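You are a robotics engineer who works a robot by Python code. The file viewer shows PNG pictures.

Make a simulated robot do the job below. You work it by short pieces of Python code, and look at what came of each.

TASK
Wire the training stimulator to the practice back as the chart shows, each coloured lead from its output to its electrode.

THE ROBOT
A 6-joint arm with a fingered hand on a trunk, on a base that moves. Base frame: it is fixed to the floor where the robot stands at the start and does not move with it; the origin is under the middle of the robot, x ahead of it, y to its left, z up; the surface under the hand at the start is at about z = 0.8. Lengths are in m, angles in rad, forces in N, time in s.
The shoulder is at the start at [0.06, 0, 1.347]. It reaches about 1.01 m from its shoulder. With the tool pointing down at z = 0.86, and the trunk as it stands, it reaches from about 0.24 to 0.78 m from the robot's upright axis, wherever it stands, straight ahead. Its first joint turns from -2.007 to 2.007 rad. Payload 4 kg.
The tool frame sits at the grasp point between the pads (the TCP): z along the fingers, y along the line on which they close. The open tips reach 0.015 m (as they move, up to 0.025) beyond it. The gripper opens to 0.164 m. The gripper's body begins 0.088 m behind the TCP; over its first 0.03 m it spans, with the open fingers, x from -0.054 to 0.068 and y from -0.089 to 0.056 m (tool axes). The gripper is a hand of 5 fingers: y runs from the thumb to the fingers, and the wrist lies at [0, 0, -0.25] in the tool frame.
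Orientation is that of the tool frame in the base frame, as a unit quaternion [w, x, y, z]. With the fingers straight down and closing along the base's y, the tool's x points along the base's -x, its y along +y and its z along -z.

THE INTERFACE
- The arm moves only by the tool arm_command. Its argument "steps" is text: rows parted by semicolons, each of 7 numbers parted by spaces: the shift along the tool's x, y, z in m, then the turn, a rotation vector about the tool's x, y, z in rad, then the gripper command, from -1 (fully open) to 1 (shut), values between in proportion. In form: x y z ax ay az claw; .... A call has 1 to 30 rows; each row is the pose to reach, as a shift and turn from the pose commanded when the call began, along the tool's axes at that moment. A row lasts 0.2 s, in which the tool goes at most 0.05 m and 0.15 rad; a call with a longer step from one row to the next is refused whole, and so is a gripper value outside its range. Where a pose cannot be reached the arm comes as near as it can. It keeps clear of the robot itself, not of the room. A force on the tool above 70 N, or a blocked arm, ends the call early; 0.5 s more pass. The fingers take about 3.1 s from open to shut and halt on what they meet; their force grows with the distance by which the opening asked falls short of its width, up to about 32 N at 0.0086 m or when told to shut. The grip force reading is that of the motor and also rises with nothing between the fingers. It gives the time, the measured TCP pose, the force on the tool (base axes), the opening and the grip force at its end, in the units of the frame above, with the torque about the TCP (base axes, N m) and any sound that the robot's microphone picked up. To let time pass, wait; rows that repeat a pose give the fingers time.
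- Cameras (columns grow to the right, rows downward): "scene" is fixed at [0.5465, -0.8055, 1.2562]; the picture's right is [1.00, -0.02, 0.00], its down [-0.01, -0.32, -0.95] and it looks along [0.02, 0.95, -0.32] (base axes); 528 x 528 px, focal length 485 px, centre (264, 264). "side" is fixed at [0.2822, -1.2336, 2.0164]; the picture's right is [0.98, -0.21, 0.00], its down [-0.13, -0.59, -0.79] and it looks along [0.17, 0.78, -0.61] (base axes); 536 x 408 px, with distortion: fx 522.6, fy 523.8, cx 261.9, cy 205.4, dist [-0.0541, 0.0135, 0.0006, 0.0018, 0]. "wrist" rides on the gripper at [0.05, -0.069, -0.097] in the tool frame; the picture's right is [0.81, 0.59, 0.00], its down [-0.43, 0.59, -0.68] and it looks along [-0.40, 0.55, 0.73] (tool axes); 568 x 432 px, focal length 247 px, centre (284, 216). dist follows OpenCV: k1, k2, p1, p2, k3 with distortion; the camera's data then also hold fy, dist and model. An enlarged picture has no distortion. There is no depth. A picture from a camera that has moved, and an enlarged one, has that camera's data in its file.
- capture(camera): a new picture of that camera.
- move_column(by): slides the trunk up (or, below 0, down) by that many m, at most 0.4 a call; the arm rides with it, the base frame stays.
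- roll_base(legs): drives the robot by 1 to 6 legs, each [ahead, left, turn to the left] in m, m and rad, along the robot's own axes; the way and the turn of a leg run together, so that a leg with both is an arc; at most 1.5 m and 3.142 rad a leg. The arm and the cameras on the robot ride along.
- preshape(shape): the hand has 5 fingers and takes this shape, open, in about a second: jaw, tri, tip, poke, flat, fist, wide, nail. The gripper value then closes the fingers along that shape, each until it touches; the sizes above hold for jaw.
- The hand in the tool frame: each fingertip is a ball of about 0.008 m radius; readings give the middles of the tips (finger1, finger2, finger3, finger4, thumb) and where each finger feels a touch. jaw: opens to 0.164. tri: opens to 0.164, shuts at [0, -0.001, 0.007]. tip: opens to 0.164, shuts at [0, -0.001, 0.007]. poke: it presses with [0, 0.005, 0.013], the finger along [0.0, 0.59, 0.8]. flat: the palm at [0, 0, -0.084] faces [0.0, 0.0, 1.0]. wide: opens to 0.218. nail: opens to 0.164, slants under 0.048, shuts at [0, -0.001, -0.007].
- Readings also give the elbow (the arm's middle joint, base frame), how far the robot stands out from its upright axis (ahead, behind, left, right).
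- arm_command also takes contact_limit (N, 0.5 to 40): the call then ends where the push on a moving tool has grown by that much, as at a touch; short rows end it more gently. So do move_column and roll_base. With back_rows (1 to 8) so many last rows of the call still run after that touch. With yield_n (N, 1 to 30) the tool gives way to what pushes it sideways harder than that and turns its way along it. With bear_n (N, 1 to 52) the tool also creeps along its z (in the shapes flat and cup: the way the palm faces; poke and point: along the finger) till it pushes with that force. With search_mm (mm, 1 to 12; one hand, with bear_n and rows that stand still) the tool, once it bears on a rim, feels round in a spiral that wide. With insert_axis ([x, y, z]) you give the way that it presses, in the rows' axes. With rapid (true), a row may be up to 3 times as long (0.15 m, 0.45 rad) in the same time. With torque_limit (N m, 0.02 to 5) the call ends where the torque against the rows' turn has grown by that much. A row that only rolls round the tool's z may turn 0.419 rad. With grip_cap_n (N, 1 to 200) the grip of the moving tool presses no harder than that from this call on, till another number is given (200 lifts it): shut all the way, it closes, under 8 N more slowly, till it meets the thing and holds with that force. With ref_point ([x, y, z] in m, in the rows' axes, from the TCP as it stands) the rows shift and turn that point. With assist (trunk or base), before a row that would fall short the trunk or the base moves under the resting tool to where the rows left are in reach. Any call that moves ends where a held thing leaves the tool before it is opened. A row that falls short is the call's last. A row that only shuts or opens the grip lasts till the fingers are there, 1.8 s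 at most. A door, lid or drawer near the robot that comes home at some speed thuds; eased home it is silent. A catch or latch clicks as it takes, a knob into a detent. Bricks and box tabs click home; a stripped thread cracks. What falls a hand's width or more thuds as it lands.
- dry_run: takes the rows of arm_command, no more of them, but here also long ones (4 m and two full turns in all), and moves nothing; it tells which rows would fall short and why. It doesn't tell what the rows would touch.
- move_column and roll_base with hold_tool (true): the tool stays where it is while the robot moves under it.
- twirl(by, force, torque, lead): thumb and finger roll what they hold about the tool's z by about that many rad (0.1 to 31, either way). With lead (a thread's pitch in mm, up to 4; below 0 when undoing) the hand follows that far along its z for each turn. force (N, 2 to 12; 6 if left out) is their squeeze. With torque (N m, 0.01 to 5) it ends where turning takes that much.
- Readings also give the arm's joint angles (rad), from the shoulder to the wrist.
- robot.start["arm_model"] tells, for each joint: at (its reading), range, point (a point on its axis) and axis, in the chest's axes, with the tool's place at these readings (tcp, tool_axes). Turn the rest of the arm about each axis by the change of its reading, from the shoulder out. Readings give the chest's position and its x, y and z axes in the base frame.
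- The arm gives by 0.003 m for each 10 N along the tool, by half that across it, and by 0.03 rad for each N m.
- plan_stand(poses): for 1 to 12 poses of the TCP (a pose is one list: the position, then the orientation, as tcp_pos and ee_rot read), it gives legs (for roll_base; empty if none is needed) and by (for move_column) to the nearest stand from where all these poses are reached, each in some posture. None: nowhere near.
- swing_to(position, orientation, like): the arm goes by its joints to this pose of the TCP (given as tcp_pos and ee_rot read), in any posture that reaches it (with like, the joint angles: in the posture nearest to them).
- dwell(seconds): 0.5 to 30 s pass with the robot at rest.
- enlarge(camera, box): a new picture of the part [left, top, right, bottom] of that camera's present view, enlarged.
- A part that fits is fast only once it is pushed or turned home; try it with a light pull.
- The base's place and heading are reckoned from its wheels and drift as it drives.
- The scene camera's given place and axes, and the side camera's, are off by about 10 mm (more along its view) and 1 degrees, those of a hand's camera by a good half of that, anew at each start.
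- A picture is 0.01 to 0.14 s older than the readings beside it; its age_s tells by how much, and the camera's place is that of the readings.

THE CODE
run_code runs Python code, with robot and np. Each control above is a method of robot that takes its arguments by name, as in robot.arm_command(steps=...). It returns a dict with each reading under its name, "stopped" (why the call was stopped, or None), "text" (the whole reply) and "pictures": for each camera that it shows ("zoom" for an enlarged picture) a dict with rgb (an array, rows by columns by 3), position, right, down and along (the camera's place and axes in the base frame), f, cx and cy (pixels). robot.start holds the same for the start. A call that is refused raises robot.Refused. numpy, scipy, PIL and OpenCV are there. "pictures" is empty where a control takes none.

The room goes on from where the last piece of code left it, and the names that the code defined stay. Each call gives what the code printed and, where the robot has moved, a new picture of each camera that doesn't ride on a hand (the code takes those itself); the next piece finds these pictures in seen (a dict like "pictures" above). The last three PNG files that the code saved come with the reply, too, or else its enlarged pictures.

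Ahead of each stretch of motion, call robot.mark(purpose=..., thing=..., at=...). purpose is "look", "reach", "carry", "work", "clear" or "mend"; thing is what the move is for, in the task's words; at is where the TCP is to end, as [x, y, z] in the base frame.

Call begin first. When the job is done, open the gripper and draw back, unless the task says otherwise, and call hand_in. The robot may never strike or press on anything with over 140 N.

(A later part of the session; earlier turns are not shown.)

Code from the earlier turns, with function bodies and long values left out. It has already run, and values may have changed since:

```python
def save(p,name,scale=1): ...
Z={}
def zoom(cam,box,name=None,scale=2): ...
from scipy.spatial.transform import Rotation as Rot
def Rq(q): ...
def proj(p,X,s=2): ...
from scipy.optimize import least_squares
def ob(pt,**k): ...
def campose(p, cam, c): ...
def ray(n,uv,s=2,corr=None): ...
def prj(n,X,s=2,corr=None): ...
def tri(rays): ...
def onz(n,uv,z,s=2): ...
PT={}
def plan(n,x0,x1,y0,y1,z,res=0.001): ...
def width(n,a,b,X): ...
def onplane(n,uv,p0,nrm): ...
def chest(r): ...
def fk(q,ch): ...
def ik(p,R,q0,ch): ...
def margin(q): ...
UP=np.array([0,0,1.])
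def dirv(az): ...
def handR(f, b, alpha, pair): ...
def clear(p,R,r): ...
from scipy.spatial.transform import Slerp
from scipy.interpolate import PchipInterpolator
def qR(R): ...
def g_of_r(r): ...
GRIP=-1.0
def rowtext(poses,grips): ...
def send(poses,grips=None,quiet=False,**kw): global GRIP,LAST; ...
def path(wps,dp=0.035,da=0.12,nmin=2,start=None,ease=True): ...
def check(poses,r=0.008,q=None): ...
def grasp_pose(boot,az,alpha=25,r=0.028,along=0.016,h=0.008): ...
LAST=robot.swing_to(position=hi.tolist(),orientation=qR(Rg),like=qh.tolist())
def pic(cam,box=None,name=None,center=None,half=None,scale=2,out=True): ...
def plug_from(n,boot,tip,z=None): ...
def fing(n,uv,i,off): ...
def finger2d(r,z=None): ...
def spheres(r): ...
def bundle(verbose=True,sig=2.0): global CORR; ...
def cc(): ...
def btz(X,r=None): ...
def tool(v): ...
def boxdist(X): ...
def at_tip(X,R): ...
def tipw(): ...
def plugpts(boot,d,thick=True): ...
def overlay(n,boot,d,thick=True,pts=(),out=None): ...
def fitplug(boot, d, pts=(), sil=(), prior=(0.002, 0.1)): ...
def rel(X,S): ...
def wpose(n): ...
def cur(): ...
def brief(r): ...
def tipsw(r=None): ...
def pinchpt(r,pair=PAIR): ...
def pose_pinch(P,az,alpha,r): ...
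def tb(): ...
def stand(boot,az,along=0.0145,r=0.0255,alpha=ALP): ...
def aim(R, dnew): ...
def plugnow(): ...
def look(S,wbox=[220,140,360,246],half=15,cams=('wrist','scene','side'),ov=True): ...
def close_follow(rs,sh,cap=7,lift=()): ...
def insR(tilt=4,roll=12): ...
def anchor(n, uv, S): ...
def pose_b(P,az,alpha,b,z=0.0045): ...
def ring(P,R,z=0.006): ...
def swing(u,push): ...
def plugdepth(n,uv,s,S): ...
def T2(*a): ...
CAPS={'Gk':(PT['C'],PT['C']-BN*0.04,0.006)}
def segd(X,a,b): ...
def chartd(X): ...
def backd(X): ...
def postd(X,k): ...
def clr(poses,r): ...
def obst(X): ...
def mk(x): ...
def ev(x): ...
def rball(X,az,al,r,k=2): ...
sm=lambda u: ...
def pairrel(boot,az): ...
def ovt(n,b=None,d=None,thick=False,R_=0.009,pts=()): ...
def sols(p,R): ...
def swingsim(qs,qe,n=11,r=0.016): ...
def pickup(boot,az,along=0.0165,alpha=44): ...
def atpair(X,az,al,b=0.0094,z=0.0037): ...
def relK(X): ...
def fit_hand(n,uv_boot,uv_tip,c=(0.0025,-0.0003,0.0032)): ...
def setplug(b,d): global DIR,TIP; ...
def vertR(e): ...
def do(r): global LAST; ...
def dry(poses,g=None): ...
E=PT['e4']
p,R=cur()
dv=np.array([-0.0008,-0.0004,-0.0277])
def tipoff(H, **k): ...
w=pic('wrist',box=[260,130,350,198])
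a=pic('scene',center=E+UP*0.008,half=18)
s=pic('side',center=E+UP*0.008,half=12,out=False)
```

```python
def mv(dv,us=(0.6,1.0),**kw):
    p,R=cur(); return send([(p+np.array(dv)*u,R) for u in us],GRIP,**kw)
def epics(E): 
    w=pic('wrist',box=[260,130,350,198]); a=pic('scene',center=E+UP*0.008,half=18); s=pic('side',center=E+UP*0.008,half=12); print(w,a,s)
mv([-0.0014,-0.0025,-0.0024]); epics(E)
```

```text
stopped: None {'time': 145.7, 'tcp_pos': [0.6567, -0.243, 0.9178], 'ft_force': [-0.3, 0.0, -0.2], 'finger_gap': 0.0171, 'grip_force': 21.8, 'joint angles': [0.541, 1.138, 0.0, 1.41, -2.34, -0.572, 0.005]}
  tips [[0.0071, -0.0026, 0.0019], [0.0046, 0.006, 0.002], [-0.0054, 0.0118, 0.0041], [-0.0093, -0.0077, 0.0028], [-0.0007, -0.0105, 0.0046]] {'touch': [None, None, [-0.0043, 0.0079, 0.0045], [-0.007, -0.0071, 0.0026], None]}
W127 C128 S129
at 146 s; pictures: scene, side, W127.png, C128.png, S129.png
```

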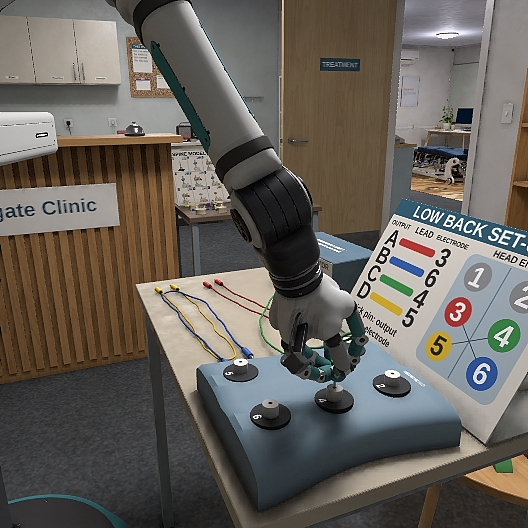

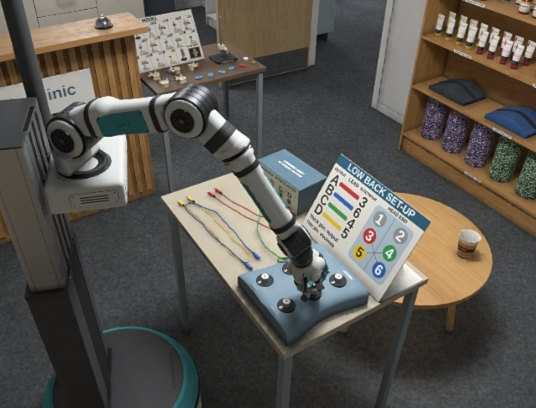

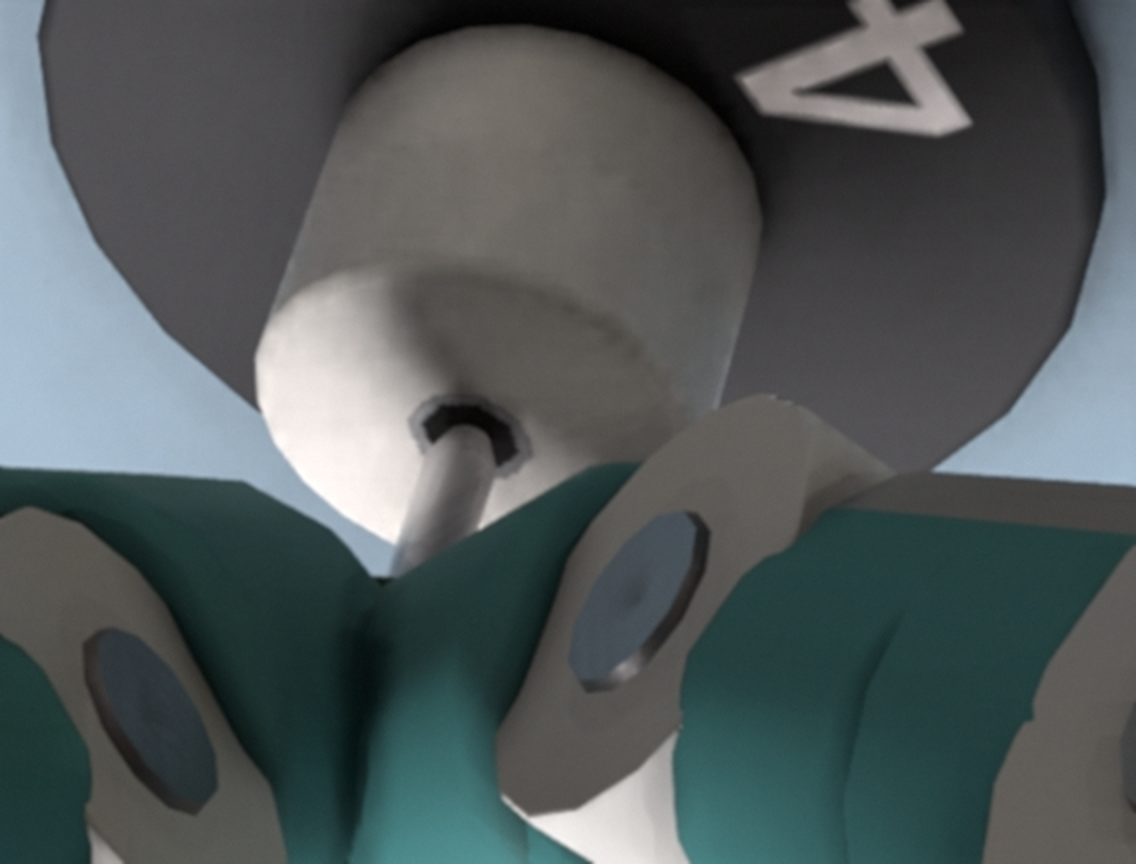

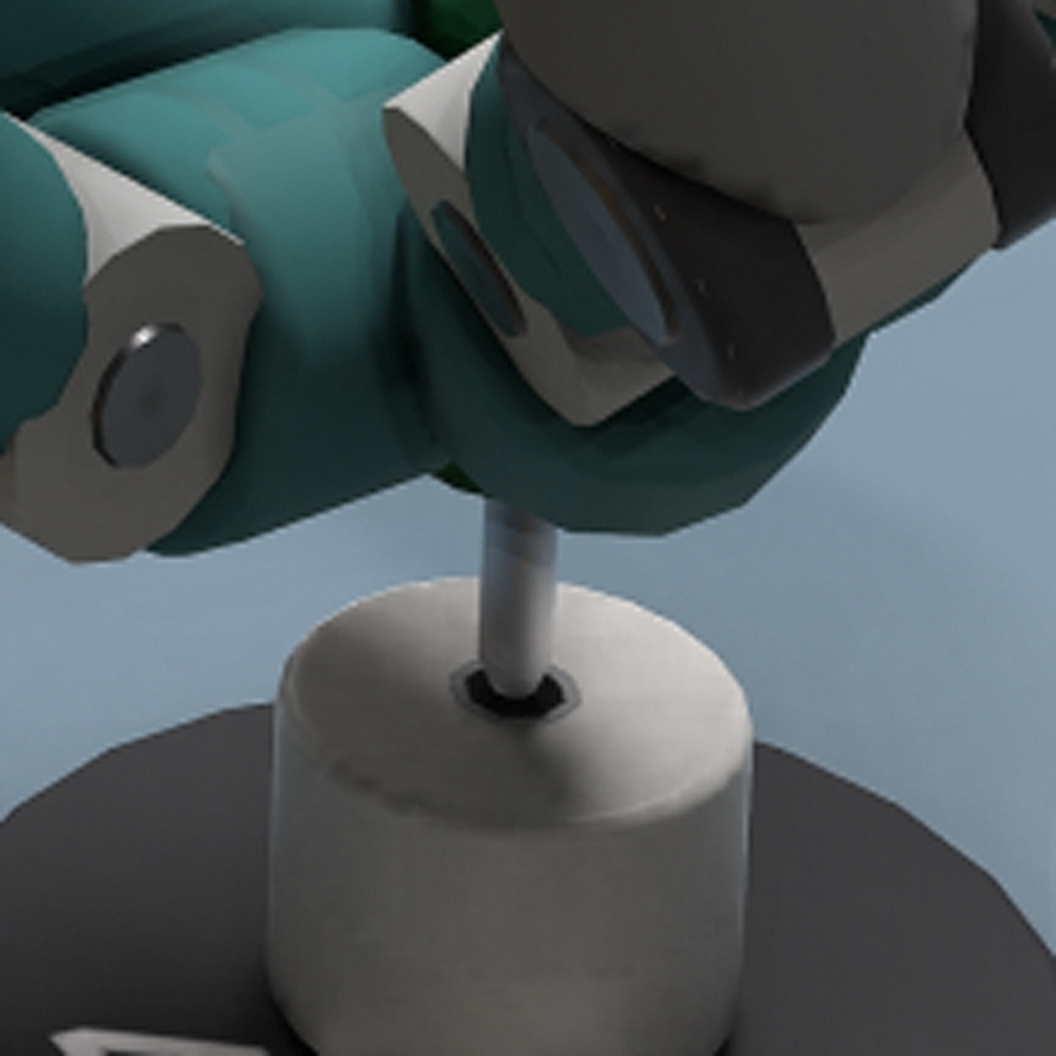

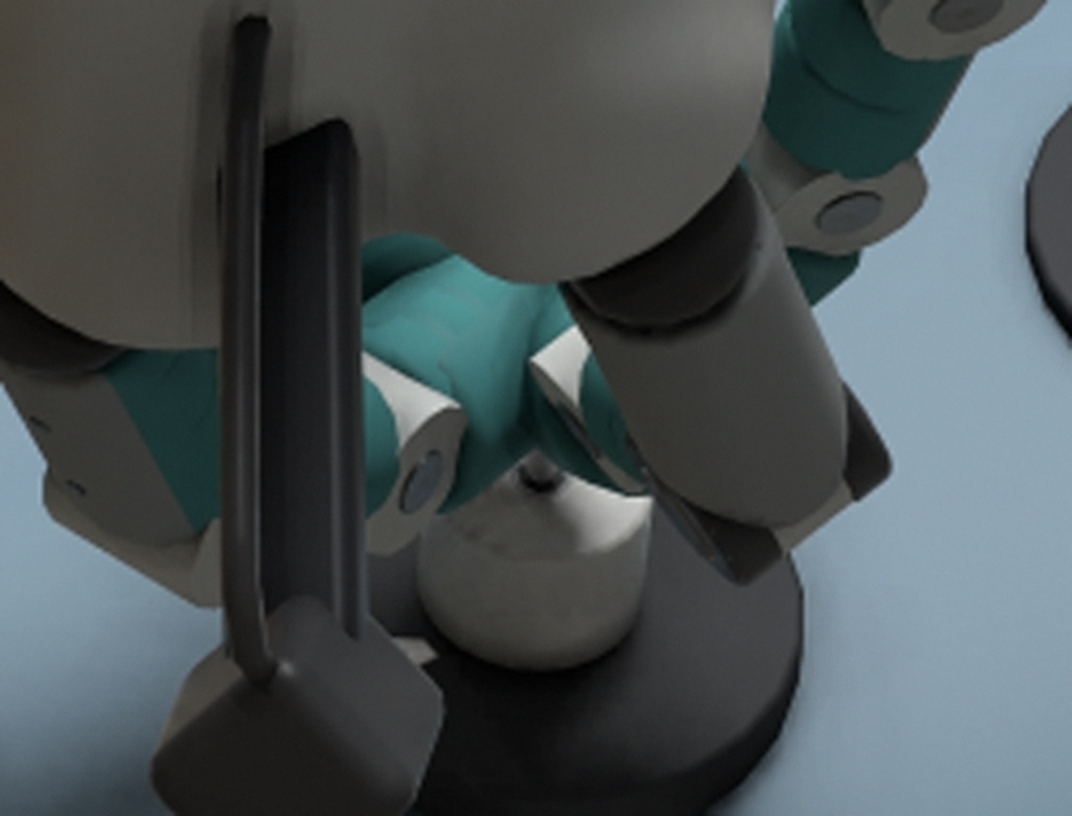

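```python
robot.mark(purpose='work',thing='green lead, thin plug into electrode 4',at=(cur()[0]-UP*0.014).round(3).tolist())
zs=LAST['tcp_pos'][2]
mv([0,0,-0.015],us=np.linspace(0,1,7)[1:],contact_limit=13,grip_cap_n=25); tb(); print(LAST['text'][-400:]); epics(E)
```

```text
stopped: None {'time': 147.1, 'tcp_pos': [0.6564, -0.2438, 0.9087], 'ft_force': [-1.9, 2.0, 9.3], 'finger_gap': 0.0177, 'grip_force': 25.0, 'joint angles': [0.541, 1.166, 0.0, 1.388, -2.33, -0.569, -0.009]}
  tips [[0.0064, -0.0014, 0.0013], [0.0039, 0.007, 0.0015], [-0.0059, 0.0123, 0.0048], [-0.0093, -0.0077, 0.0028], [-0.0006, -0.0099, 0.0032]] {'touch': [None, None, [-0.0051, 0.008, 0.004], [-0.0072, -0.007, 0.0024], None]}
tips btz [[-6.5, 0.6, 1.3], [-1.5, 7.9, 1.5], [9.4, 9.9, 4.8], [6.5, -10.2, 2.8], [-2.5, -9.6, 3.2]]
touch btz [None, None, [7.3, 6.0, 4.0], [4.7, -8.9, 2.4], None]
]
joint angles: [0.541, 1.166, 0.0, 1.388, -2.33, -0.569, -0.009]
elbow: [0.3503, -0.1737, 1.449]
joints allow a turn about the tool's z of: [2.967, -2.967]
trunk travel left (down, up): [-0.875, 0.115]
robot x, y, heading: [0.0007, 0.0031, 0.001]
stands out: [0.702, 0.308, 0.308, 0.381]
chest position: [0.0015, 0.0009, 1.3459]
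chest axes: [[1.0, 0.0, -0.0009], [0.0, 1.0, 0.0], [0.0009, 0.0, 1.0]]
W130 C131 S132
at 147 s; pictures: scene, side, W130.png, C131.png, S132.png
```

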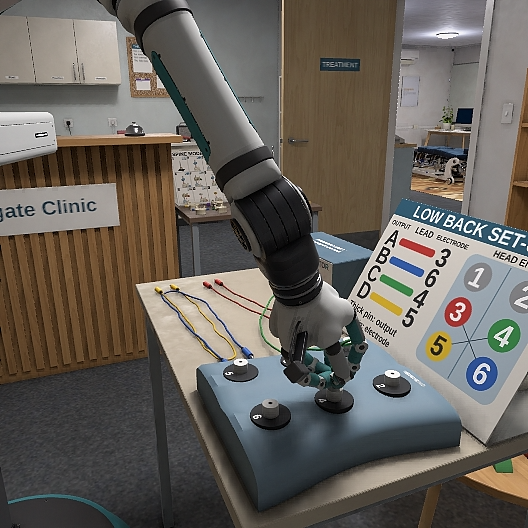

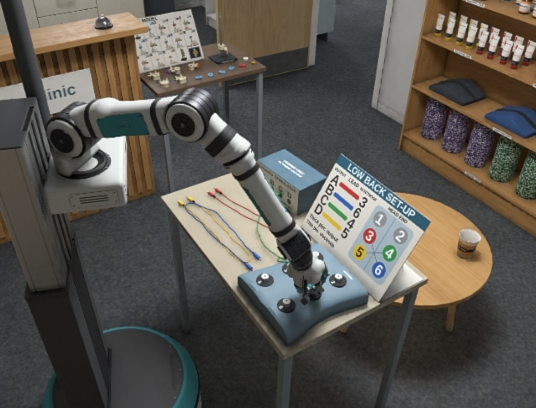

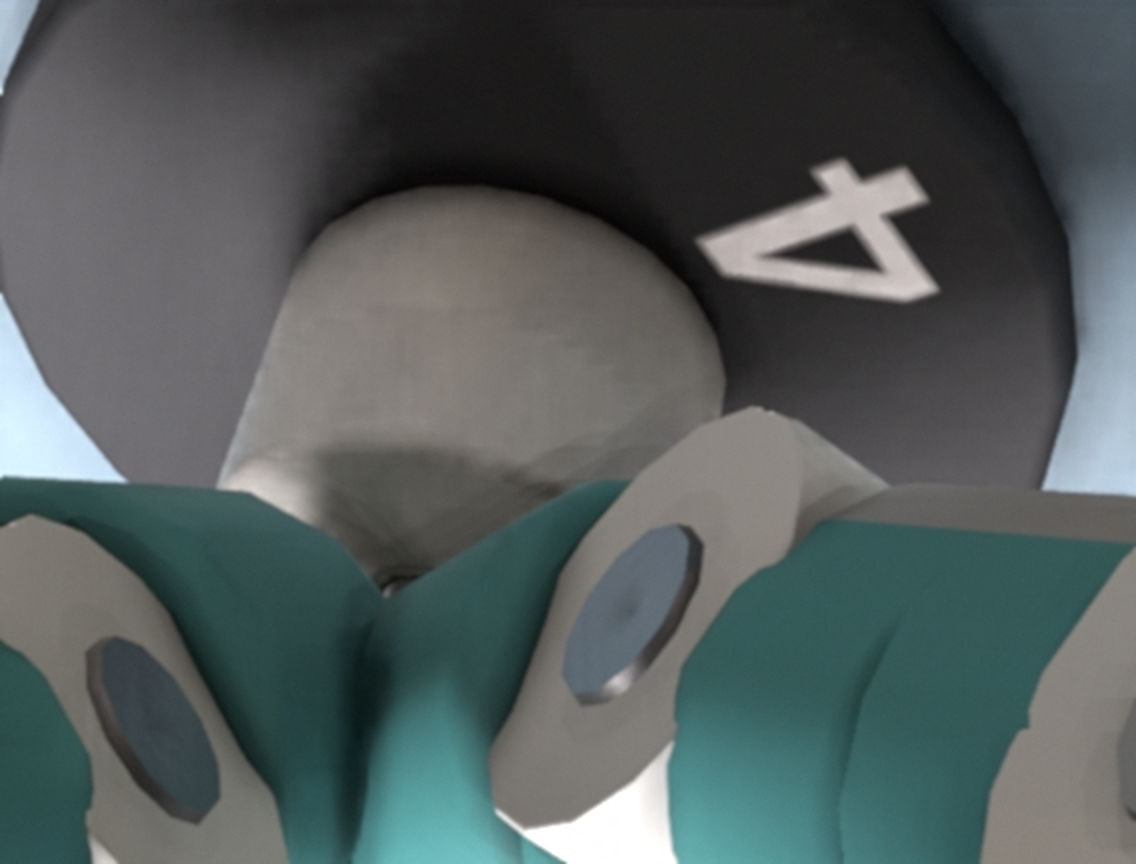

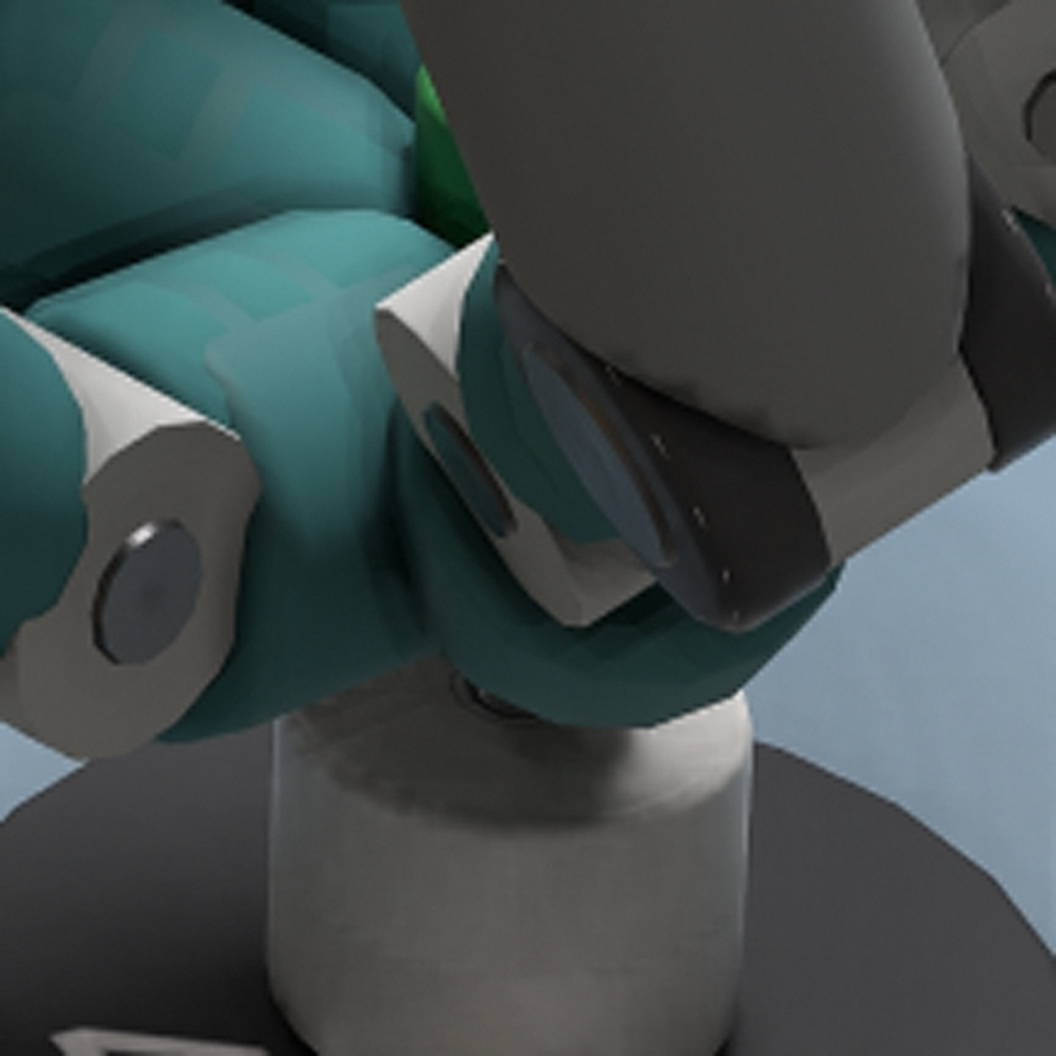

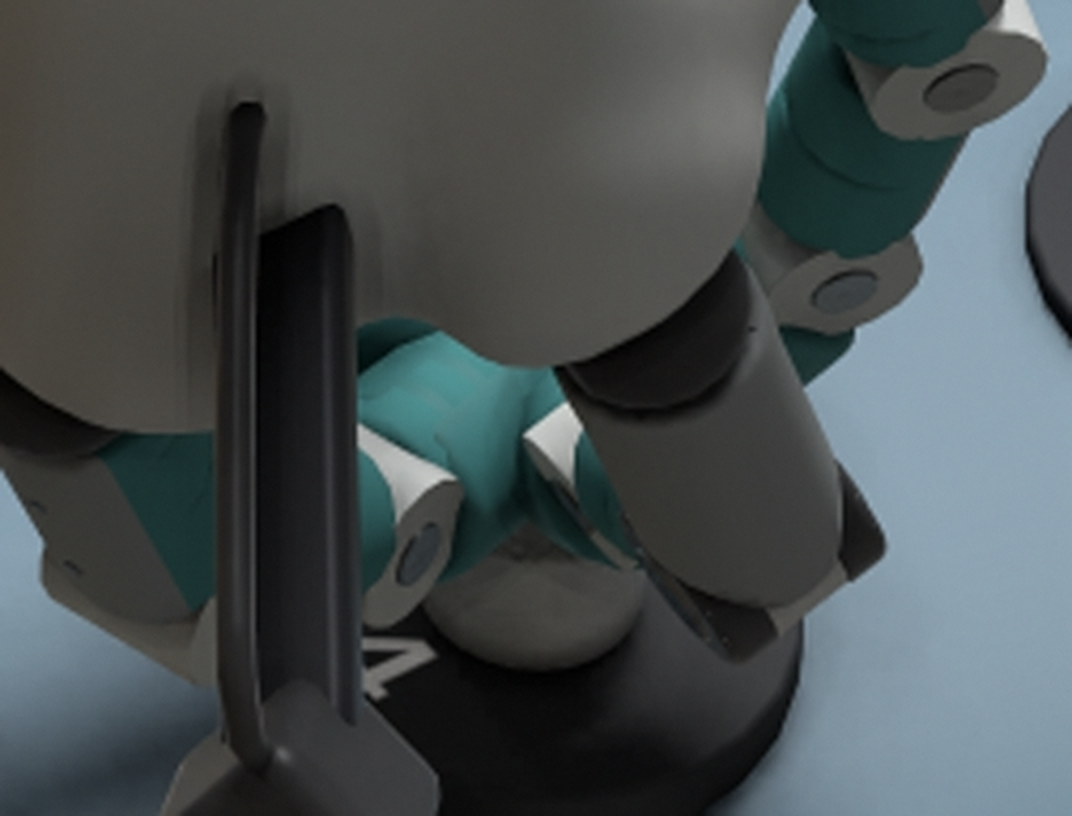

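```python
mv([0,0,-0.007],us=(0.3,0.55,0.8,1.0),contact_limit=9,grip_cap_n=30); tb(); print(LAST['text'][:500]); 
w=pic('wrist',box=[190,150,380,294]); a=pic('scene',center=E+UP*0.015,half=24)
```

```text
stopped: None {'time': 148.4, 'tcp_pos': [0.6548, -0.2438, 0.9019], 'ft_force': [-1.0, 3.1, 12.4], 'finger_gap': 0.018, 'grip_force': 30.1, 'joint angles': [0.543, 1.18, 0.0, 1.379, -2.32, -0.567, -0.023]}
  tips [[0.0064, -0.0014, 0.0013], [0.0037, 0.0069, 0.0017], [-0.0062, 0.0123, 0.0035], [-0.0093, -0.0077, 0.0028], [-0.0006, -0.0099, 0.0032]] {'touch': [None, None, [-0.0049, 0.0077, 0.0039], [-0.0063, -0.0062, 0.003], None], 'heard': 'snap'}
tips btz [[-6.5, 0.6, 1.3], [-1.4, 7.7, 1.7], [9.7, 9.8, 3.5], [6.5, -10.2, 2.8], [-2.5, -9.6, 3.2]]
touch btz [None, None, [7.0, 5.8, 3.9], [4.1, -7.8, 3.0], None]
time: 148.4
tcp_pos: [0.6548, -0.2438, 0.9019]
ee_rot: [0.194, -0.17, 0.961, 0.099]
ft_force: [-1.0, 3.1, 12.4]
wrist_torque: [0.11, 0.0, 0.05]
finger_gap: 0.018
grip_force: 30.1
shape: jaw
fingertips: [[0.0064, -0.0014, 0.0013], [0.0037, 0.0069, 0.0017], [-0.0062, 0.0123, 0.0035], [-0.0093, -0.0077, 0.0028], [-0.0006, -0.0099, 0.0032]]
touch: [-, -, [-0.0049, 0.0077, 0.0039], [-0.0063, -0.0062, 0.003], -]
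joint angles: [0.543, 1.18, 0.0, 1.379, -2.32, -0.567, -0.023]
elbow: [0.351, -0.1763, 1.4
at 148 s; pictures: scene, side, W133.png, C134.png
```

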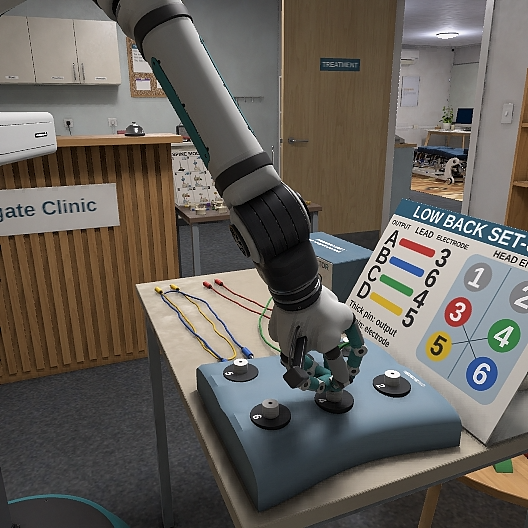

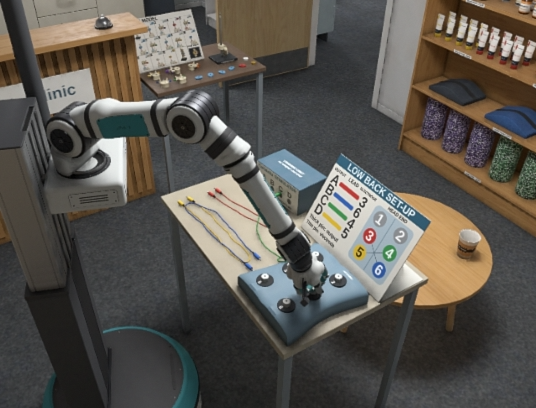

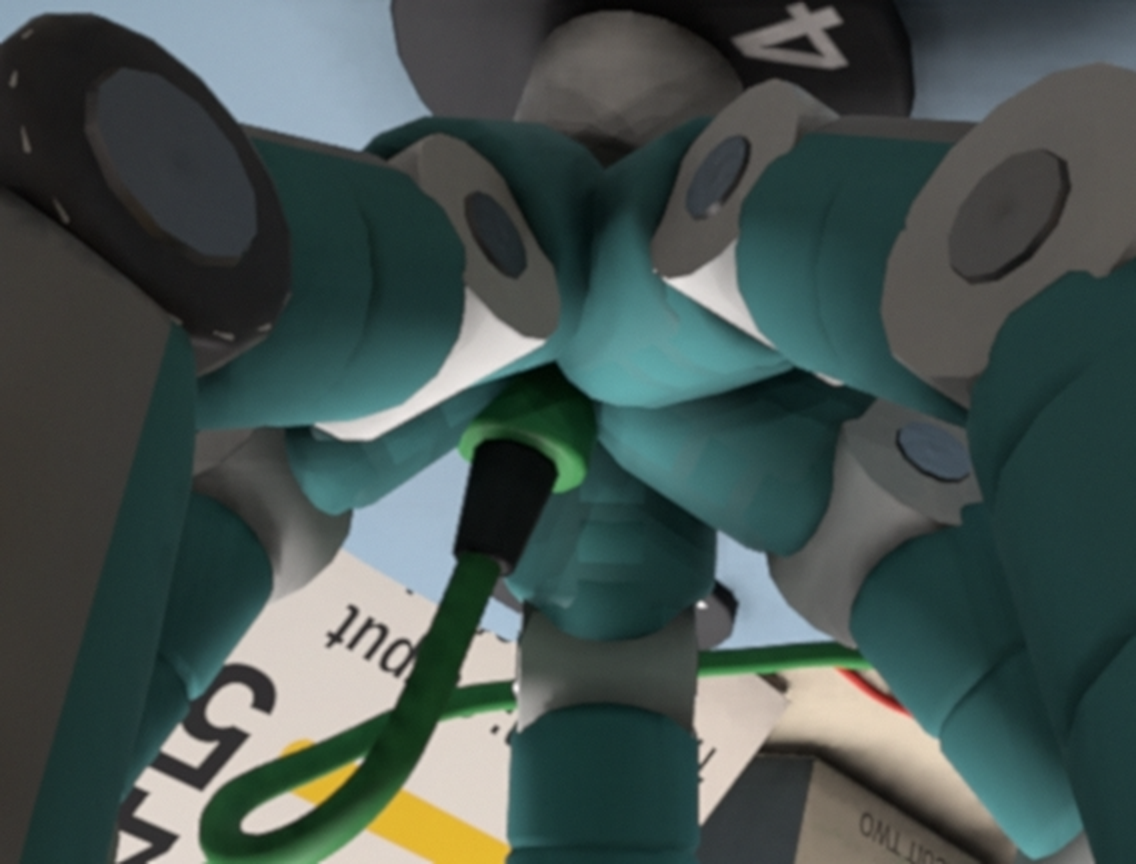

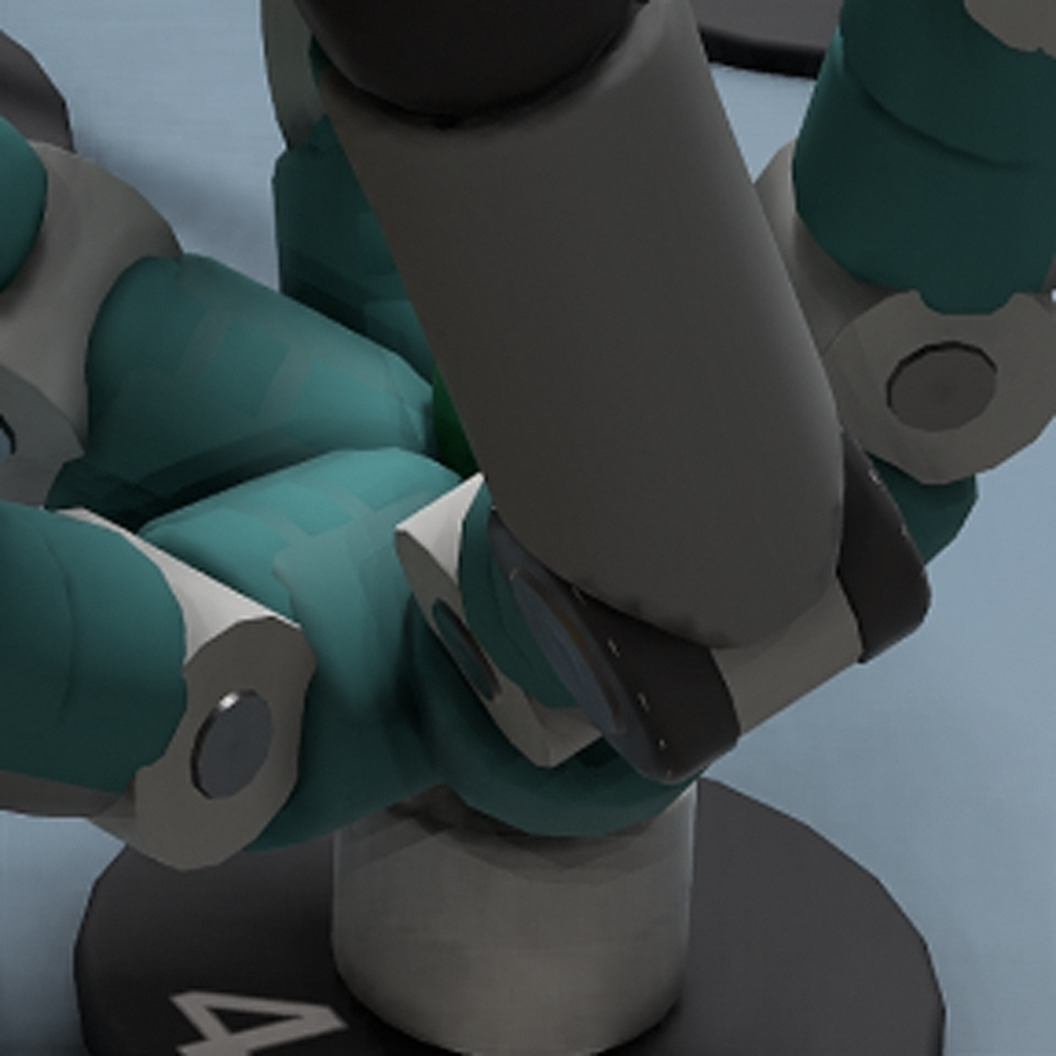

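```python
mv([0,0,0.0088],us=(0.4,0.75,1.0,1.0,1.0)); print(LAST.get('mean force'))
```

```text
stopped: None {'time': 149.9, 'tcp_pos': [0.6555, -0.2442, 0.9042], 'ft_force': [-0.6, 1.6, -5.0], 'finger_gap': 0.0172, 'grip_force': 30.6, 'joint angles': [0.541, 1.169, 0.0, 1.391, -2.327, -0.565, -0.014]}
  tips [[0.0064, -0.0014, 0.0013], [0.0039, 0.0073, 0.0019], [-0.0046, 0.0123, 0.0043], [-0.0093, -0.0077, 0.0028], [-0.0006, -0.0099, 0.0032]] {'mean force': [-0.56, 0.74, -4.37], 'touch': [None, None, [-0.0044, 0.0078, 0.0041], [-0.0071, -0.0065, 0.0028], None]}
[-0.56, 0.74, -4.37]
at 150 s; pictures: scene, side
```

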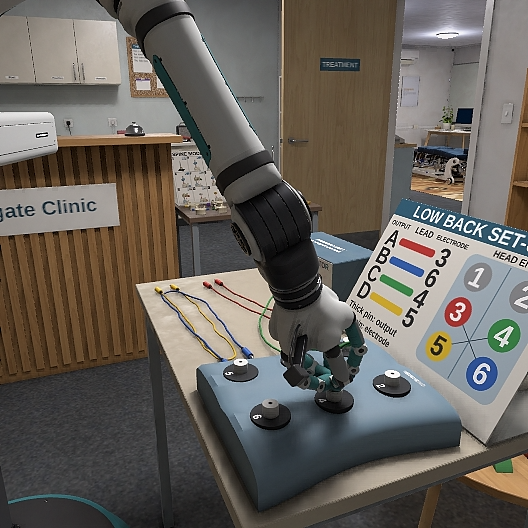

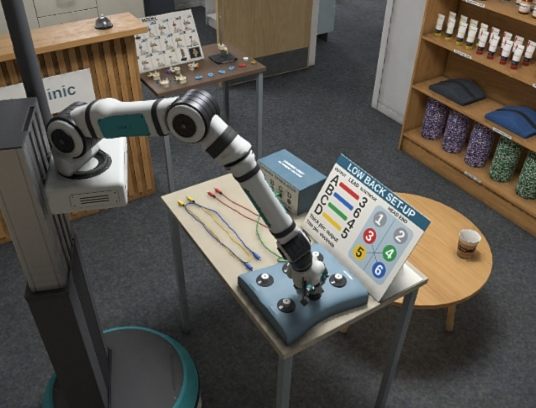

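```python
s=pic('side',center=np.array([0.51,0.0,0.81]),half=36); a=pic('scene',center=np.array([0.50,0.03,0.81]),half=45); s2=pic('side',center=np.array([0.52,0.15,0.81]),half=100); print(s,a,s2)
```

```text
S135 C136 S137
at 150 s; pictures: S135.png, C136.png, S137.png
```

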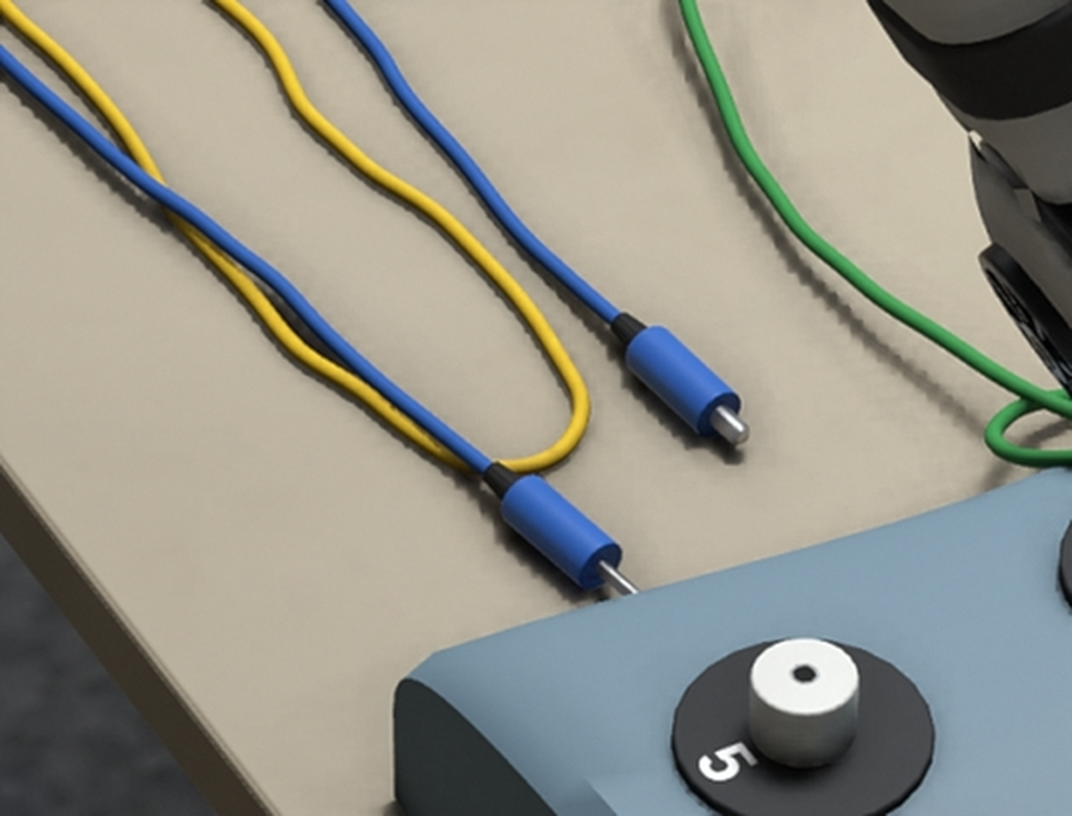

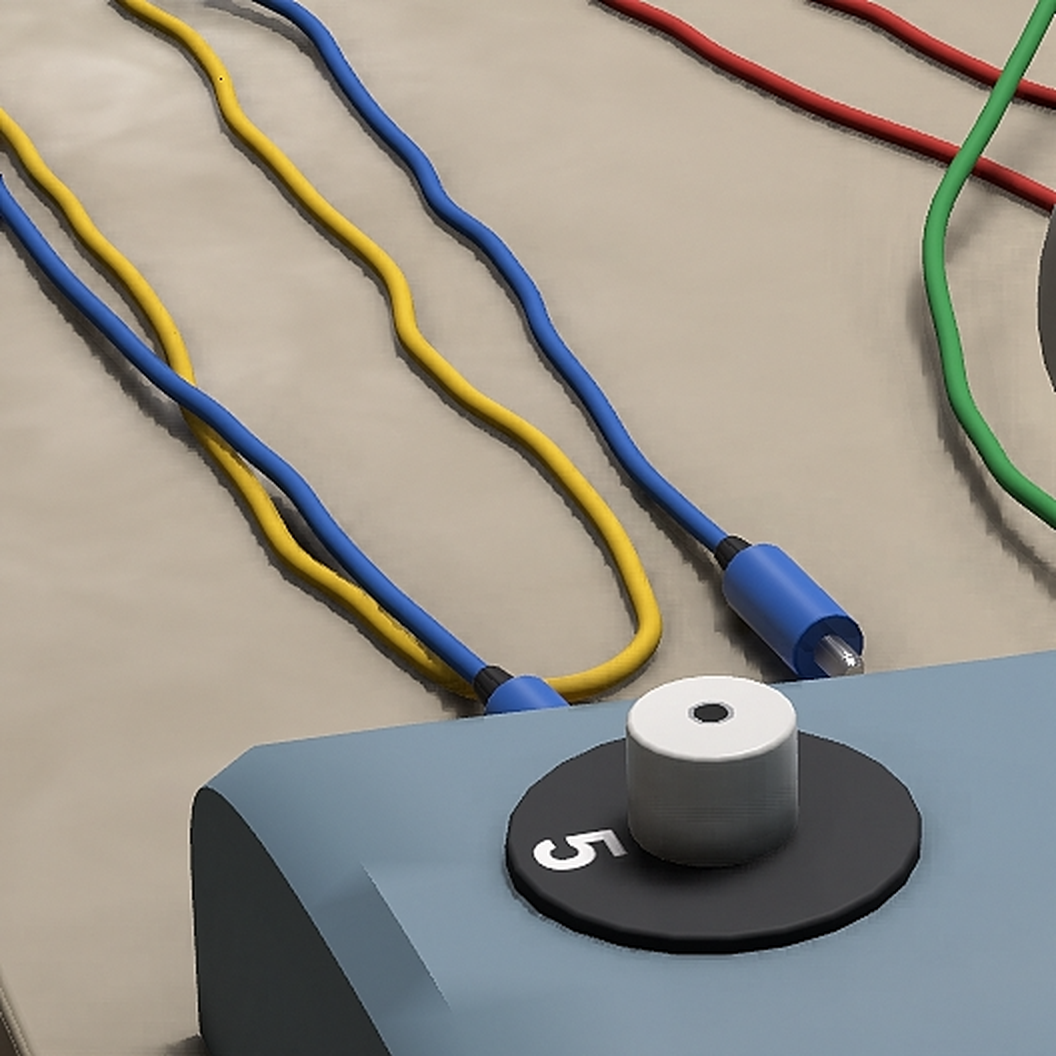

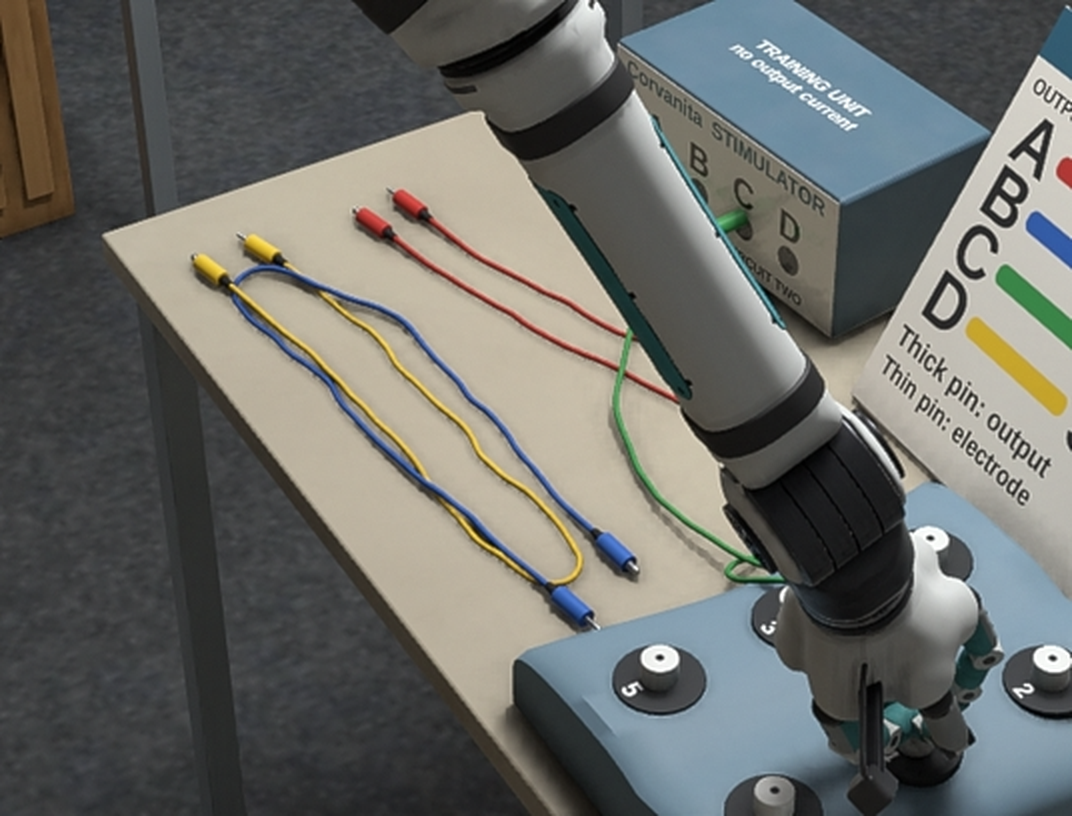

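```python
print(plug_from('S135',(488,467),(603,567)),onz('C136',(482,678),0.806),T2(('S135',(488,467)),('C136',(482,678))))
print(plug_from('S135',(617,320),(741,436)),plug_from('C136',(724,545),(850,662)))
boot,az,_=plug_from('S135',(488,467),(603,567))
Y=np.array([onz('S135',u,0.802) for u in [(330,365),(400,425),(460,465),(520,467),(560,452),(583,410),(560,350),(510,285)]]); print((np.stack([(Y-boot)@dirv(az),(Y-boot)@dirv(az+90)],1)*1e3).round(0))
ch=chest(LAST)
CAPS['Gn']=(PT['e4'],PT['e4']+UP*0.04,0.006)
for al in (44,50,55):
    st=stand(boot,az,along=0.0165,r=0.0225,alpha=al); S=spheres(0.0225); X=st[0]+S[:,:3]@st[1].T
    print(al,'yellow',min((segd(X,Y[i],Y[i+1])-0.002-S[:,3]).min() for i in range(len(Y)-1)).round(4),[q.round(2).tolist() for q in sols(*st)]); clr([st],0.0225)
E=PT['e6']
for a_ in (-62,-75,-90): print('transfer',a_,[q.round(2).tolist() for q in sols(*atpair(E-dirv(a_)*0.014,a_,32))])
for e in (10,25,40,55): print('insert',e,[q.round(2).tolist() for q in sols(*at_tip(E,vertR(e)))])
```

```text
(array([ 0.49551089, -0.01137617,  0.806     ]), np.float64(-61.86280166619718), np.float64(0.04053940798270752)) [ 0.49431824 -0.01050992  0.806     ] [ 0.49483031 -0.01367645  0.80797644]
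(array([0.53288055, 0.03009566, 0.806     ]), np.float64(-64.91536215760499), np.float64(0.046997429927595626)) (array([0.53201839, 0.03227907, 0.806     ]), np.float64(-63.264764721534135), np.float64(0.044951344963325646))
[[-52.  -5.]
 [-26.  -4.]
 [ -8.  -2.]
 [  1.   8.]
 [  3.  18.]
 [ -4.  31.]
 [-23.  39.]
 [-47.  44.]]
44 yellow -0.0028 [[-0.34, 1.3, 0.0, 1.86, 1.41, -0.81, 1.91], [-0.34, 1.3, 0.0, 1.86, -1.73, 0.81, -1.24]]
{'back': (np.float64(24.0), 0), 'table': (np.float64(1.1), 0)}
50 yellow -0.0014 [[-0.29, 1.25, 0.0, 1.89, 1.37, -0.7, 1.88], [-0.29, 1.25, 0.0, 1.89, -1.77, 0.7, -1.26]]
{'back': (np.float64(18.9), 0), 'table': (np.float64(1.9), 0)}
55 yellow -0.0003 [[-0.24, 1.22, 0.0, 1.91, 1.35, -0.61, 1.85], [-0.24, 1.22, 0.0, 1.91, -1.79, 0.61, -1.29]]
{'back': (np.float64(14.9), 0), 'table': (np.float64(2.5), 0)}
transfer -62 [[0.17, 1.23, 0.0, 1.84, 0.95, -0.97, 1.82], [0.17, 1.23, 0.0, 1.84, -2.2, 0.97, -1.32]]
transfer -75 [[0.11, 1.26, 0.0, 1.71, 1.3, -0.96, 1.69], [0.11, 1.26, 0.0, 1.71, -1.84, 0.96, -1.45]]
transfer -90 [[0.09, 1.31, 0.0, 1.52, 1.68, -1.02, 1.52], [0.09, 1.31, 0.0, 1.52, -1.46, 1.02, -1.63]]
insert 10 [[0.62, 0.98, 0.0, 1.8, -1.7, -0.31, -0.29], [0.62, 0.98, 0.0, 1.8, 1.44, 0.31, 2.85]]
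insert 25 [[0.65, 1.01, 0.0, 1.72, -2.02, -0.43, -0.24], [0.65, 1.01, 0.0, 1.72, 1.12, 0.43, 2.9]]
insert 40 [[0.67, 1.05, 0.0, 1.62, -2.25, -0.56, -0.27], [0.67, 1.05, 0.0, 1.62, 0.89, 0.56, 2.87]]
insert 55 [[0.67, 1.1, 0.0, 1.51, -2.43, -0.7, -0.34], [0.67, 1.1, 0.0, 1.51, 0.71, 0.7, 2.8]]
at 150 s; pictures: none, as the robot has not moved
```

```python
def jpath(start,q0,end,q1,via=(),us=None,dp=0.035,da=0.12,ease=True,wr=(0,1)):
    # wrist joints run evenly from q0 to q1 while the TCP follows a smooth line through via
    P=np.array([start[0],*via,end[0]]); us=np.r_[0,np.cumsum(np.linalg.norm(np.diff(P,axis=0),axis=1))] if us is None else np.array(us); us=us/us[-1]
    sp=PchipInterpolator(us,P); U=np.linspace(0,1,121); q=q0.copy(); Rs=[]
    for u in U:
        w=np.clip((u-wr[0])/(wr[1]-wr[0]),0,1); q=q.copy(); q[4:]=q0[4:]+(q1[4:]-q0[4:])*w
        def f(x): qq=q.copy(); qq[[0,1,3]]=x; return fk(qq,ch)[0]-sp(u)
        q[[0,1,3]]=least_squares(f,q[[0,1,3]],method='lm').x; Rs.append(fk(q,ch)[1])
    Rs=Rot.from_matrix(Rs); Ps=sp(U)
    d=np.maximum(np.linalg.norm(np.diff(Ps,axis=0),axis=1)/dp,(Rs[1:]*Rs[:-1].inv()).magnitude()/da)+1e-6; s=np.r_[0,np.cumsum(d)]
    n=int(np.ceil(s[-1]+(1.7 if ease else 0))); v=np.ones(n)
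    if ease: v[0]=.45;v[1]=.8;v[-1]=.35;v[-2]=.7
    uu=np.minimum(np.interp(np.cumsum(v)/v.sum()*s[-1],s,U),1); sl=Slerp(U,Rs)
    return [(sp(u),sl(u).as_matrix()) for u in uu]
def follow(P,q=None,show=False):
    q=np.array(LAST['joint angles']) if q is None else q; st_=0; mm=9
    for p,R in P:
        best=None
        for c in (q,q*[1,1,1,1,1,-1,1]):
            q2,e=ik(p,R,c,ch)
            if e<1e-4 and (best is None or np.abs(q2-q).max()<np.abs(best-q).max()): best=q2
        st_=max(st_,np.abs(best-q).max()); q=best; mm=min(mm,margin(q).min())
        if show: print(p.round(3),q.round(2))
    print('rows',len(P),'margin %.2f step %.2f'%(mm,st_),q.round(2)); return q
p0,R0=cur(); qn=np.array(LAST['joint angles'])
boot=np.array([0.4950,-0.0125,0.806]); az=-62
w1=(p0-R0[:,2]*0.012,R0); w2=(p0-R0[:,2]*0.03+UP*0.02-dirv(38)*0.005,R0)
P1=[(p0,R0),w1,w2]; q0=follow(P1)
st=stand(boot,az,along=0.0165,r=0.0228,alpha=55); hv=(st[0]+UP*0.014,st[1]); q1=[q for q in sols(*hv) if q[5]>0][0]
P2=jpath(w2,q0,hv,q1,via=[np.array([0.60,-0.225,0.985]),np.array([0.52,-0.06,0.945]),hv[0]+np.array([-0.004,0.003,0.045])],wr=(0.03,0.85))
follow(P2,q0,show=True); clr(P1[1:],0.028); clr(P2,0.028)
test=(hv[0],hv[1]@Rot.from_euler('z',2.5).as_matrix()); dry(P1+P2); dry(P1+P2+[test]);test=(hv[0],hv[1]@Rot.from_euler('z',-2.5).as_matrix()); dry(P1+P2+[test])
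```

```text
rows 3 margin 0.50 step 0.09 [ 0.56  1.05  0.    1.48 -2.36 -0.59  0.  ]
[ 0.634 -0.25   0.961] [ 0.56  1.01  0.    1.53 -2.36 -0.58 -0.01]
[ 0.616 -0.239  0.977] [ 0.55  0.92  0.    1.68 -2.31 -0.49 -0.11]
[ 0.599 -0.224  0.985] [ 0.51  0.84  0.    1.81 -2.26 -0.37 -0.23]
[ 0.585 -0.205  0.984] [ 0.46  0.8   0.    1.9  -2.21 -0.27 -0.35]
[ 0.574 -0.185  0.982] [ 0.41  0.77  0.    1.97 -2.16 -0.18 -0.44]
[ 0.564 -0.164  0.979] [ 0.35  0.75  0.    2.03 -2.12 -0.1  -0.53]
[ 0.556 -0.144  0.975] [ 0.29  0.74  0.    2.07 -2.09 -0.02 -0.62]
[ 0.548 -0.125  0.971] [ 0.22  0.74  0.    2.11 -2.05  0.05 -0.7 ]
[ 0.541 -0.108  0.966] [ 0.16  0.74  0.    2.13 -2.02  0.12 -0.77]
[ 0.535 -0.092  0.961] [ 0.1   0.75  0.    2.15 -1.98  0.19 -0.85]
[ 0.529 -0.079  0.955] [ 0.04  0.77  0.    2.16 -1.95  0.26 -0.92]
[ 0.524 -0.067  0.95 ] [-0.02  0.79  0.    2.17 -1.92  0.32 -0.99]
[ 0.519 -0.058  0.943] [-0.08  0.82  0.    2.17 -1.89  0.39 -1.06]
[ 0.514 -0.049  0.932] [-0.13  0.86  0.    2.15 -1.86  0.45 -1.14]
[ 0.509 -0.042  0.917] [-0.18  0.92  0.    2.13 -1.83  0.52 -1.2 ]
[ 0.505 -0.036  0.9  ] [-0.23  0.99  0.    2.09 -1.8   0.58 -1.27]
[ 0.504 -0.034  0.873] [-0.25  1.08  0.    2.03 -1.78  0.61 -1.3 ]
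[ 0.506 -0.035  0.85 ] [-0.24  1.14  0.    1.97 -1.78  0.61 -1.3 ]
[ 0.508 -0.037  0.839] [-0.24  1.18  0.    1.94 -1.78  0.61 -1.3 ]
rows 19 margin 0.40 step 0.14 [-0.24  1.18  0.    1.94 -1.78  0.61 -1.3 ]
{'back': (np.float64(28.2), 0), 'e4': (np.float64(20.4), 0), 'e6': (np.float64(29.3), 0), 'Gn': (np.float64(3.4), 0)}
{'back': (np.float64(11.3), 18), 'table': (np.float64(14.2), 18), 'Gn': (np.float64(28.8), 0)}
every row is in reach
fingertips at the last pose, as now bent (base frame): [[0.508, -0.041, 0.844], [0.5, -0.042, 0.841], [0.495, -0.037, 0.833], [0.513, -0.028, 0.835], [0.516, -0.035, 0.841]]
every row is in reach
fingertips at the last pose, as now bent (base frame): [[0.5, -0.035, 0.838], [0.508, -0.03, 0.836], [0.519, -0.033, 0.838], [0.507, -0.048, 0.846], [0.499, -0.044, 0.841]]
every row is in reach
fingertips at the last pose, as now bent (base frame): [[0.507, -0.031, 0.838], [0.514, -0.036, 0.842], [0.514, -0.047, 0.845], [0.495, -0.043, 0.839], [0.498, -0.034, 0.834]]
at 150 s; pictures: scene, side
```

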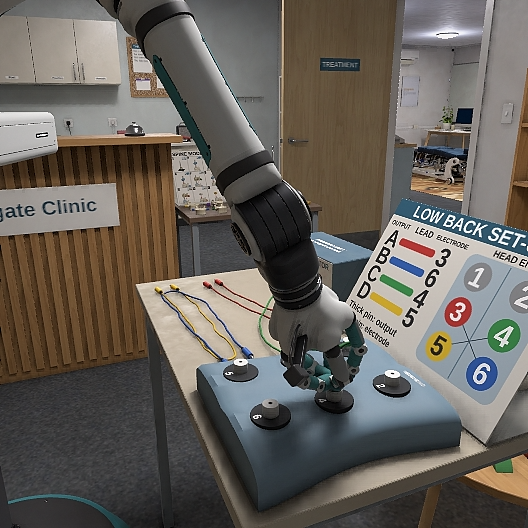

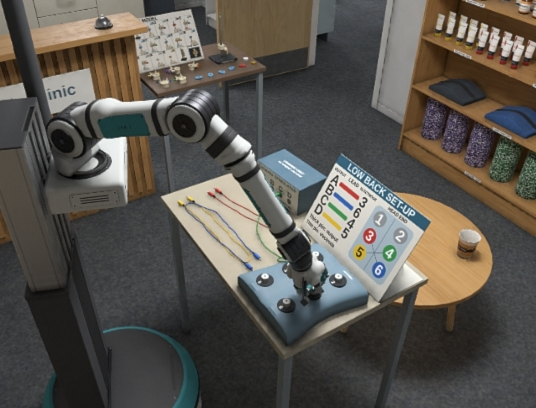

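```python
robot.mark(purpose='clear',thing='green lead, thin plug in electrode 4',at=w2[0].round(3).tolist())
send(P1,[g_of_r(0.021),g_of_r(0.028),g_of_r(0.029)],grip_cap_n=200)
robot.mark(purpose='reach',thing='blue lead, thin plug',at=st[0].round(3).tolist())
rs=np.interp(np.arange(len(P2)),[7,9],[0.029,0.0228])
if not LAST['stopped']: send(P2,[g_of_r(r) for r in rs])
print(cur()[0]-hv[0]); pairrel(boot,az)
w=pic('wrist',box=[190,150,380,294]); a=pic('scene',center=PT['e4']+UP*0.03,half=50); print(w,a)
```

```text
stopped: None {'time': 153.3, 'tcp_pos': [0.6406, -0.2534, 0.9512], 'ft_force': [-0.1, -0.4, 0.1], 'finger_gap': 0.0424, 'grip_force': 0.0, 'joint angles': [0.569, 1.045, 0.0, 1.489, -2.358, -0.593, -0.003]}
  tips [[0.0279, -0.009, 0.0073], [0.0172, 0.0231, 0.0064], [-0.0167, 0.0229, 0.0058], [-0.0279, -0.0088, 0.0065], [0.0004, -0.0287, 0.0072]] {}
stopped: None {'time': 157.9, 'tcp_pos': [0.5078, -0.0368, 0.8419], 'ft_force': [-0.1, 0.5, 0.6], 'finger_gap': 0.0296, 'grip_force': 0.0, 'joint angles': [-0.229, 1.164, 0.0, 1.95, -1.794, 0.6, -1.3]}
  tips [[0.0212, -0.0068, 0.0064], [0.0129, 0.0181, 0.0065], [-0.0134, 0.0184, 0.0068], [-0.021, -0.0071, 0.0052], [-0.0001, -0.0235, 0.0054]] {}
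[ 0.00086932 -0.00054187  0.0016217 ]
ball 3 along 17.5 right 12.8 z 24.6
ball 4 along 17.1 right -13.8 z 26.3
W138 C139
at 158 s; pictures: scene, side, W138.png, C139.png
```

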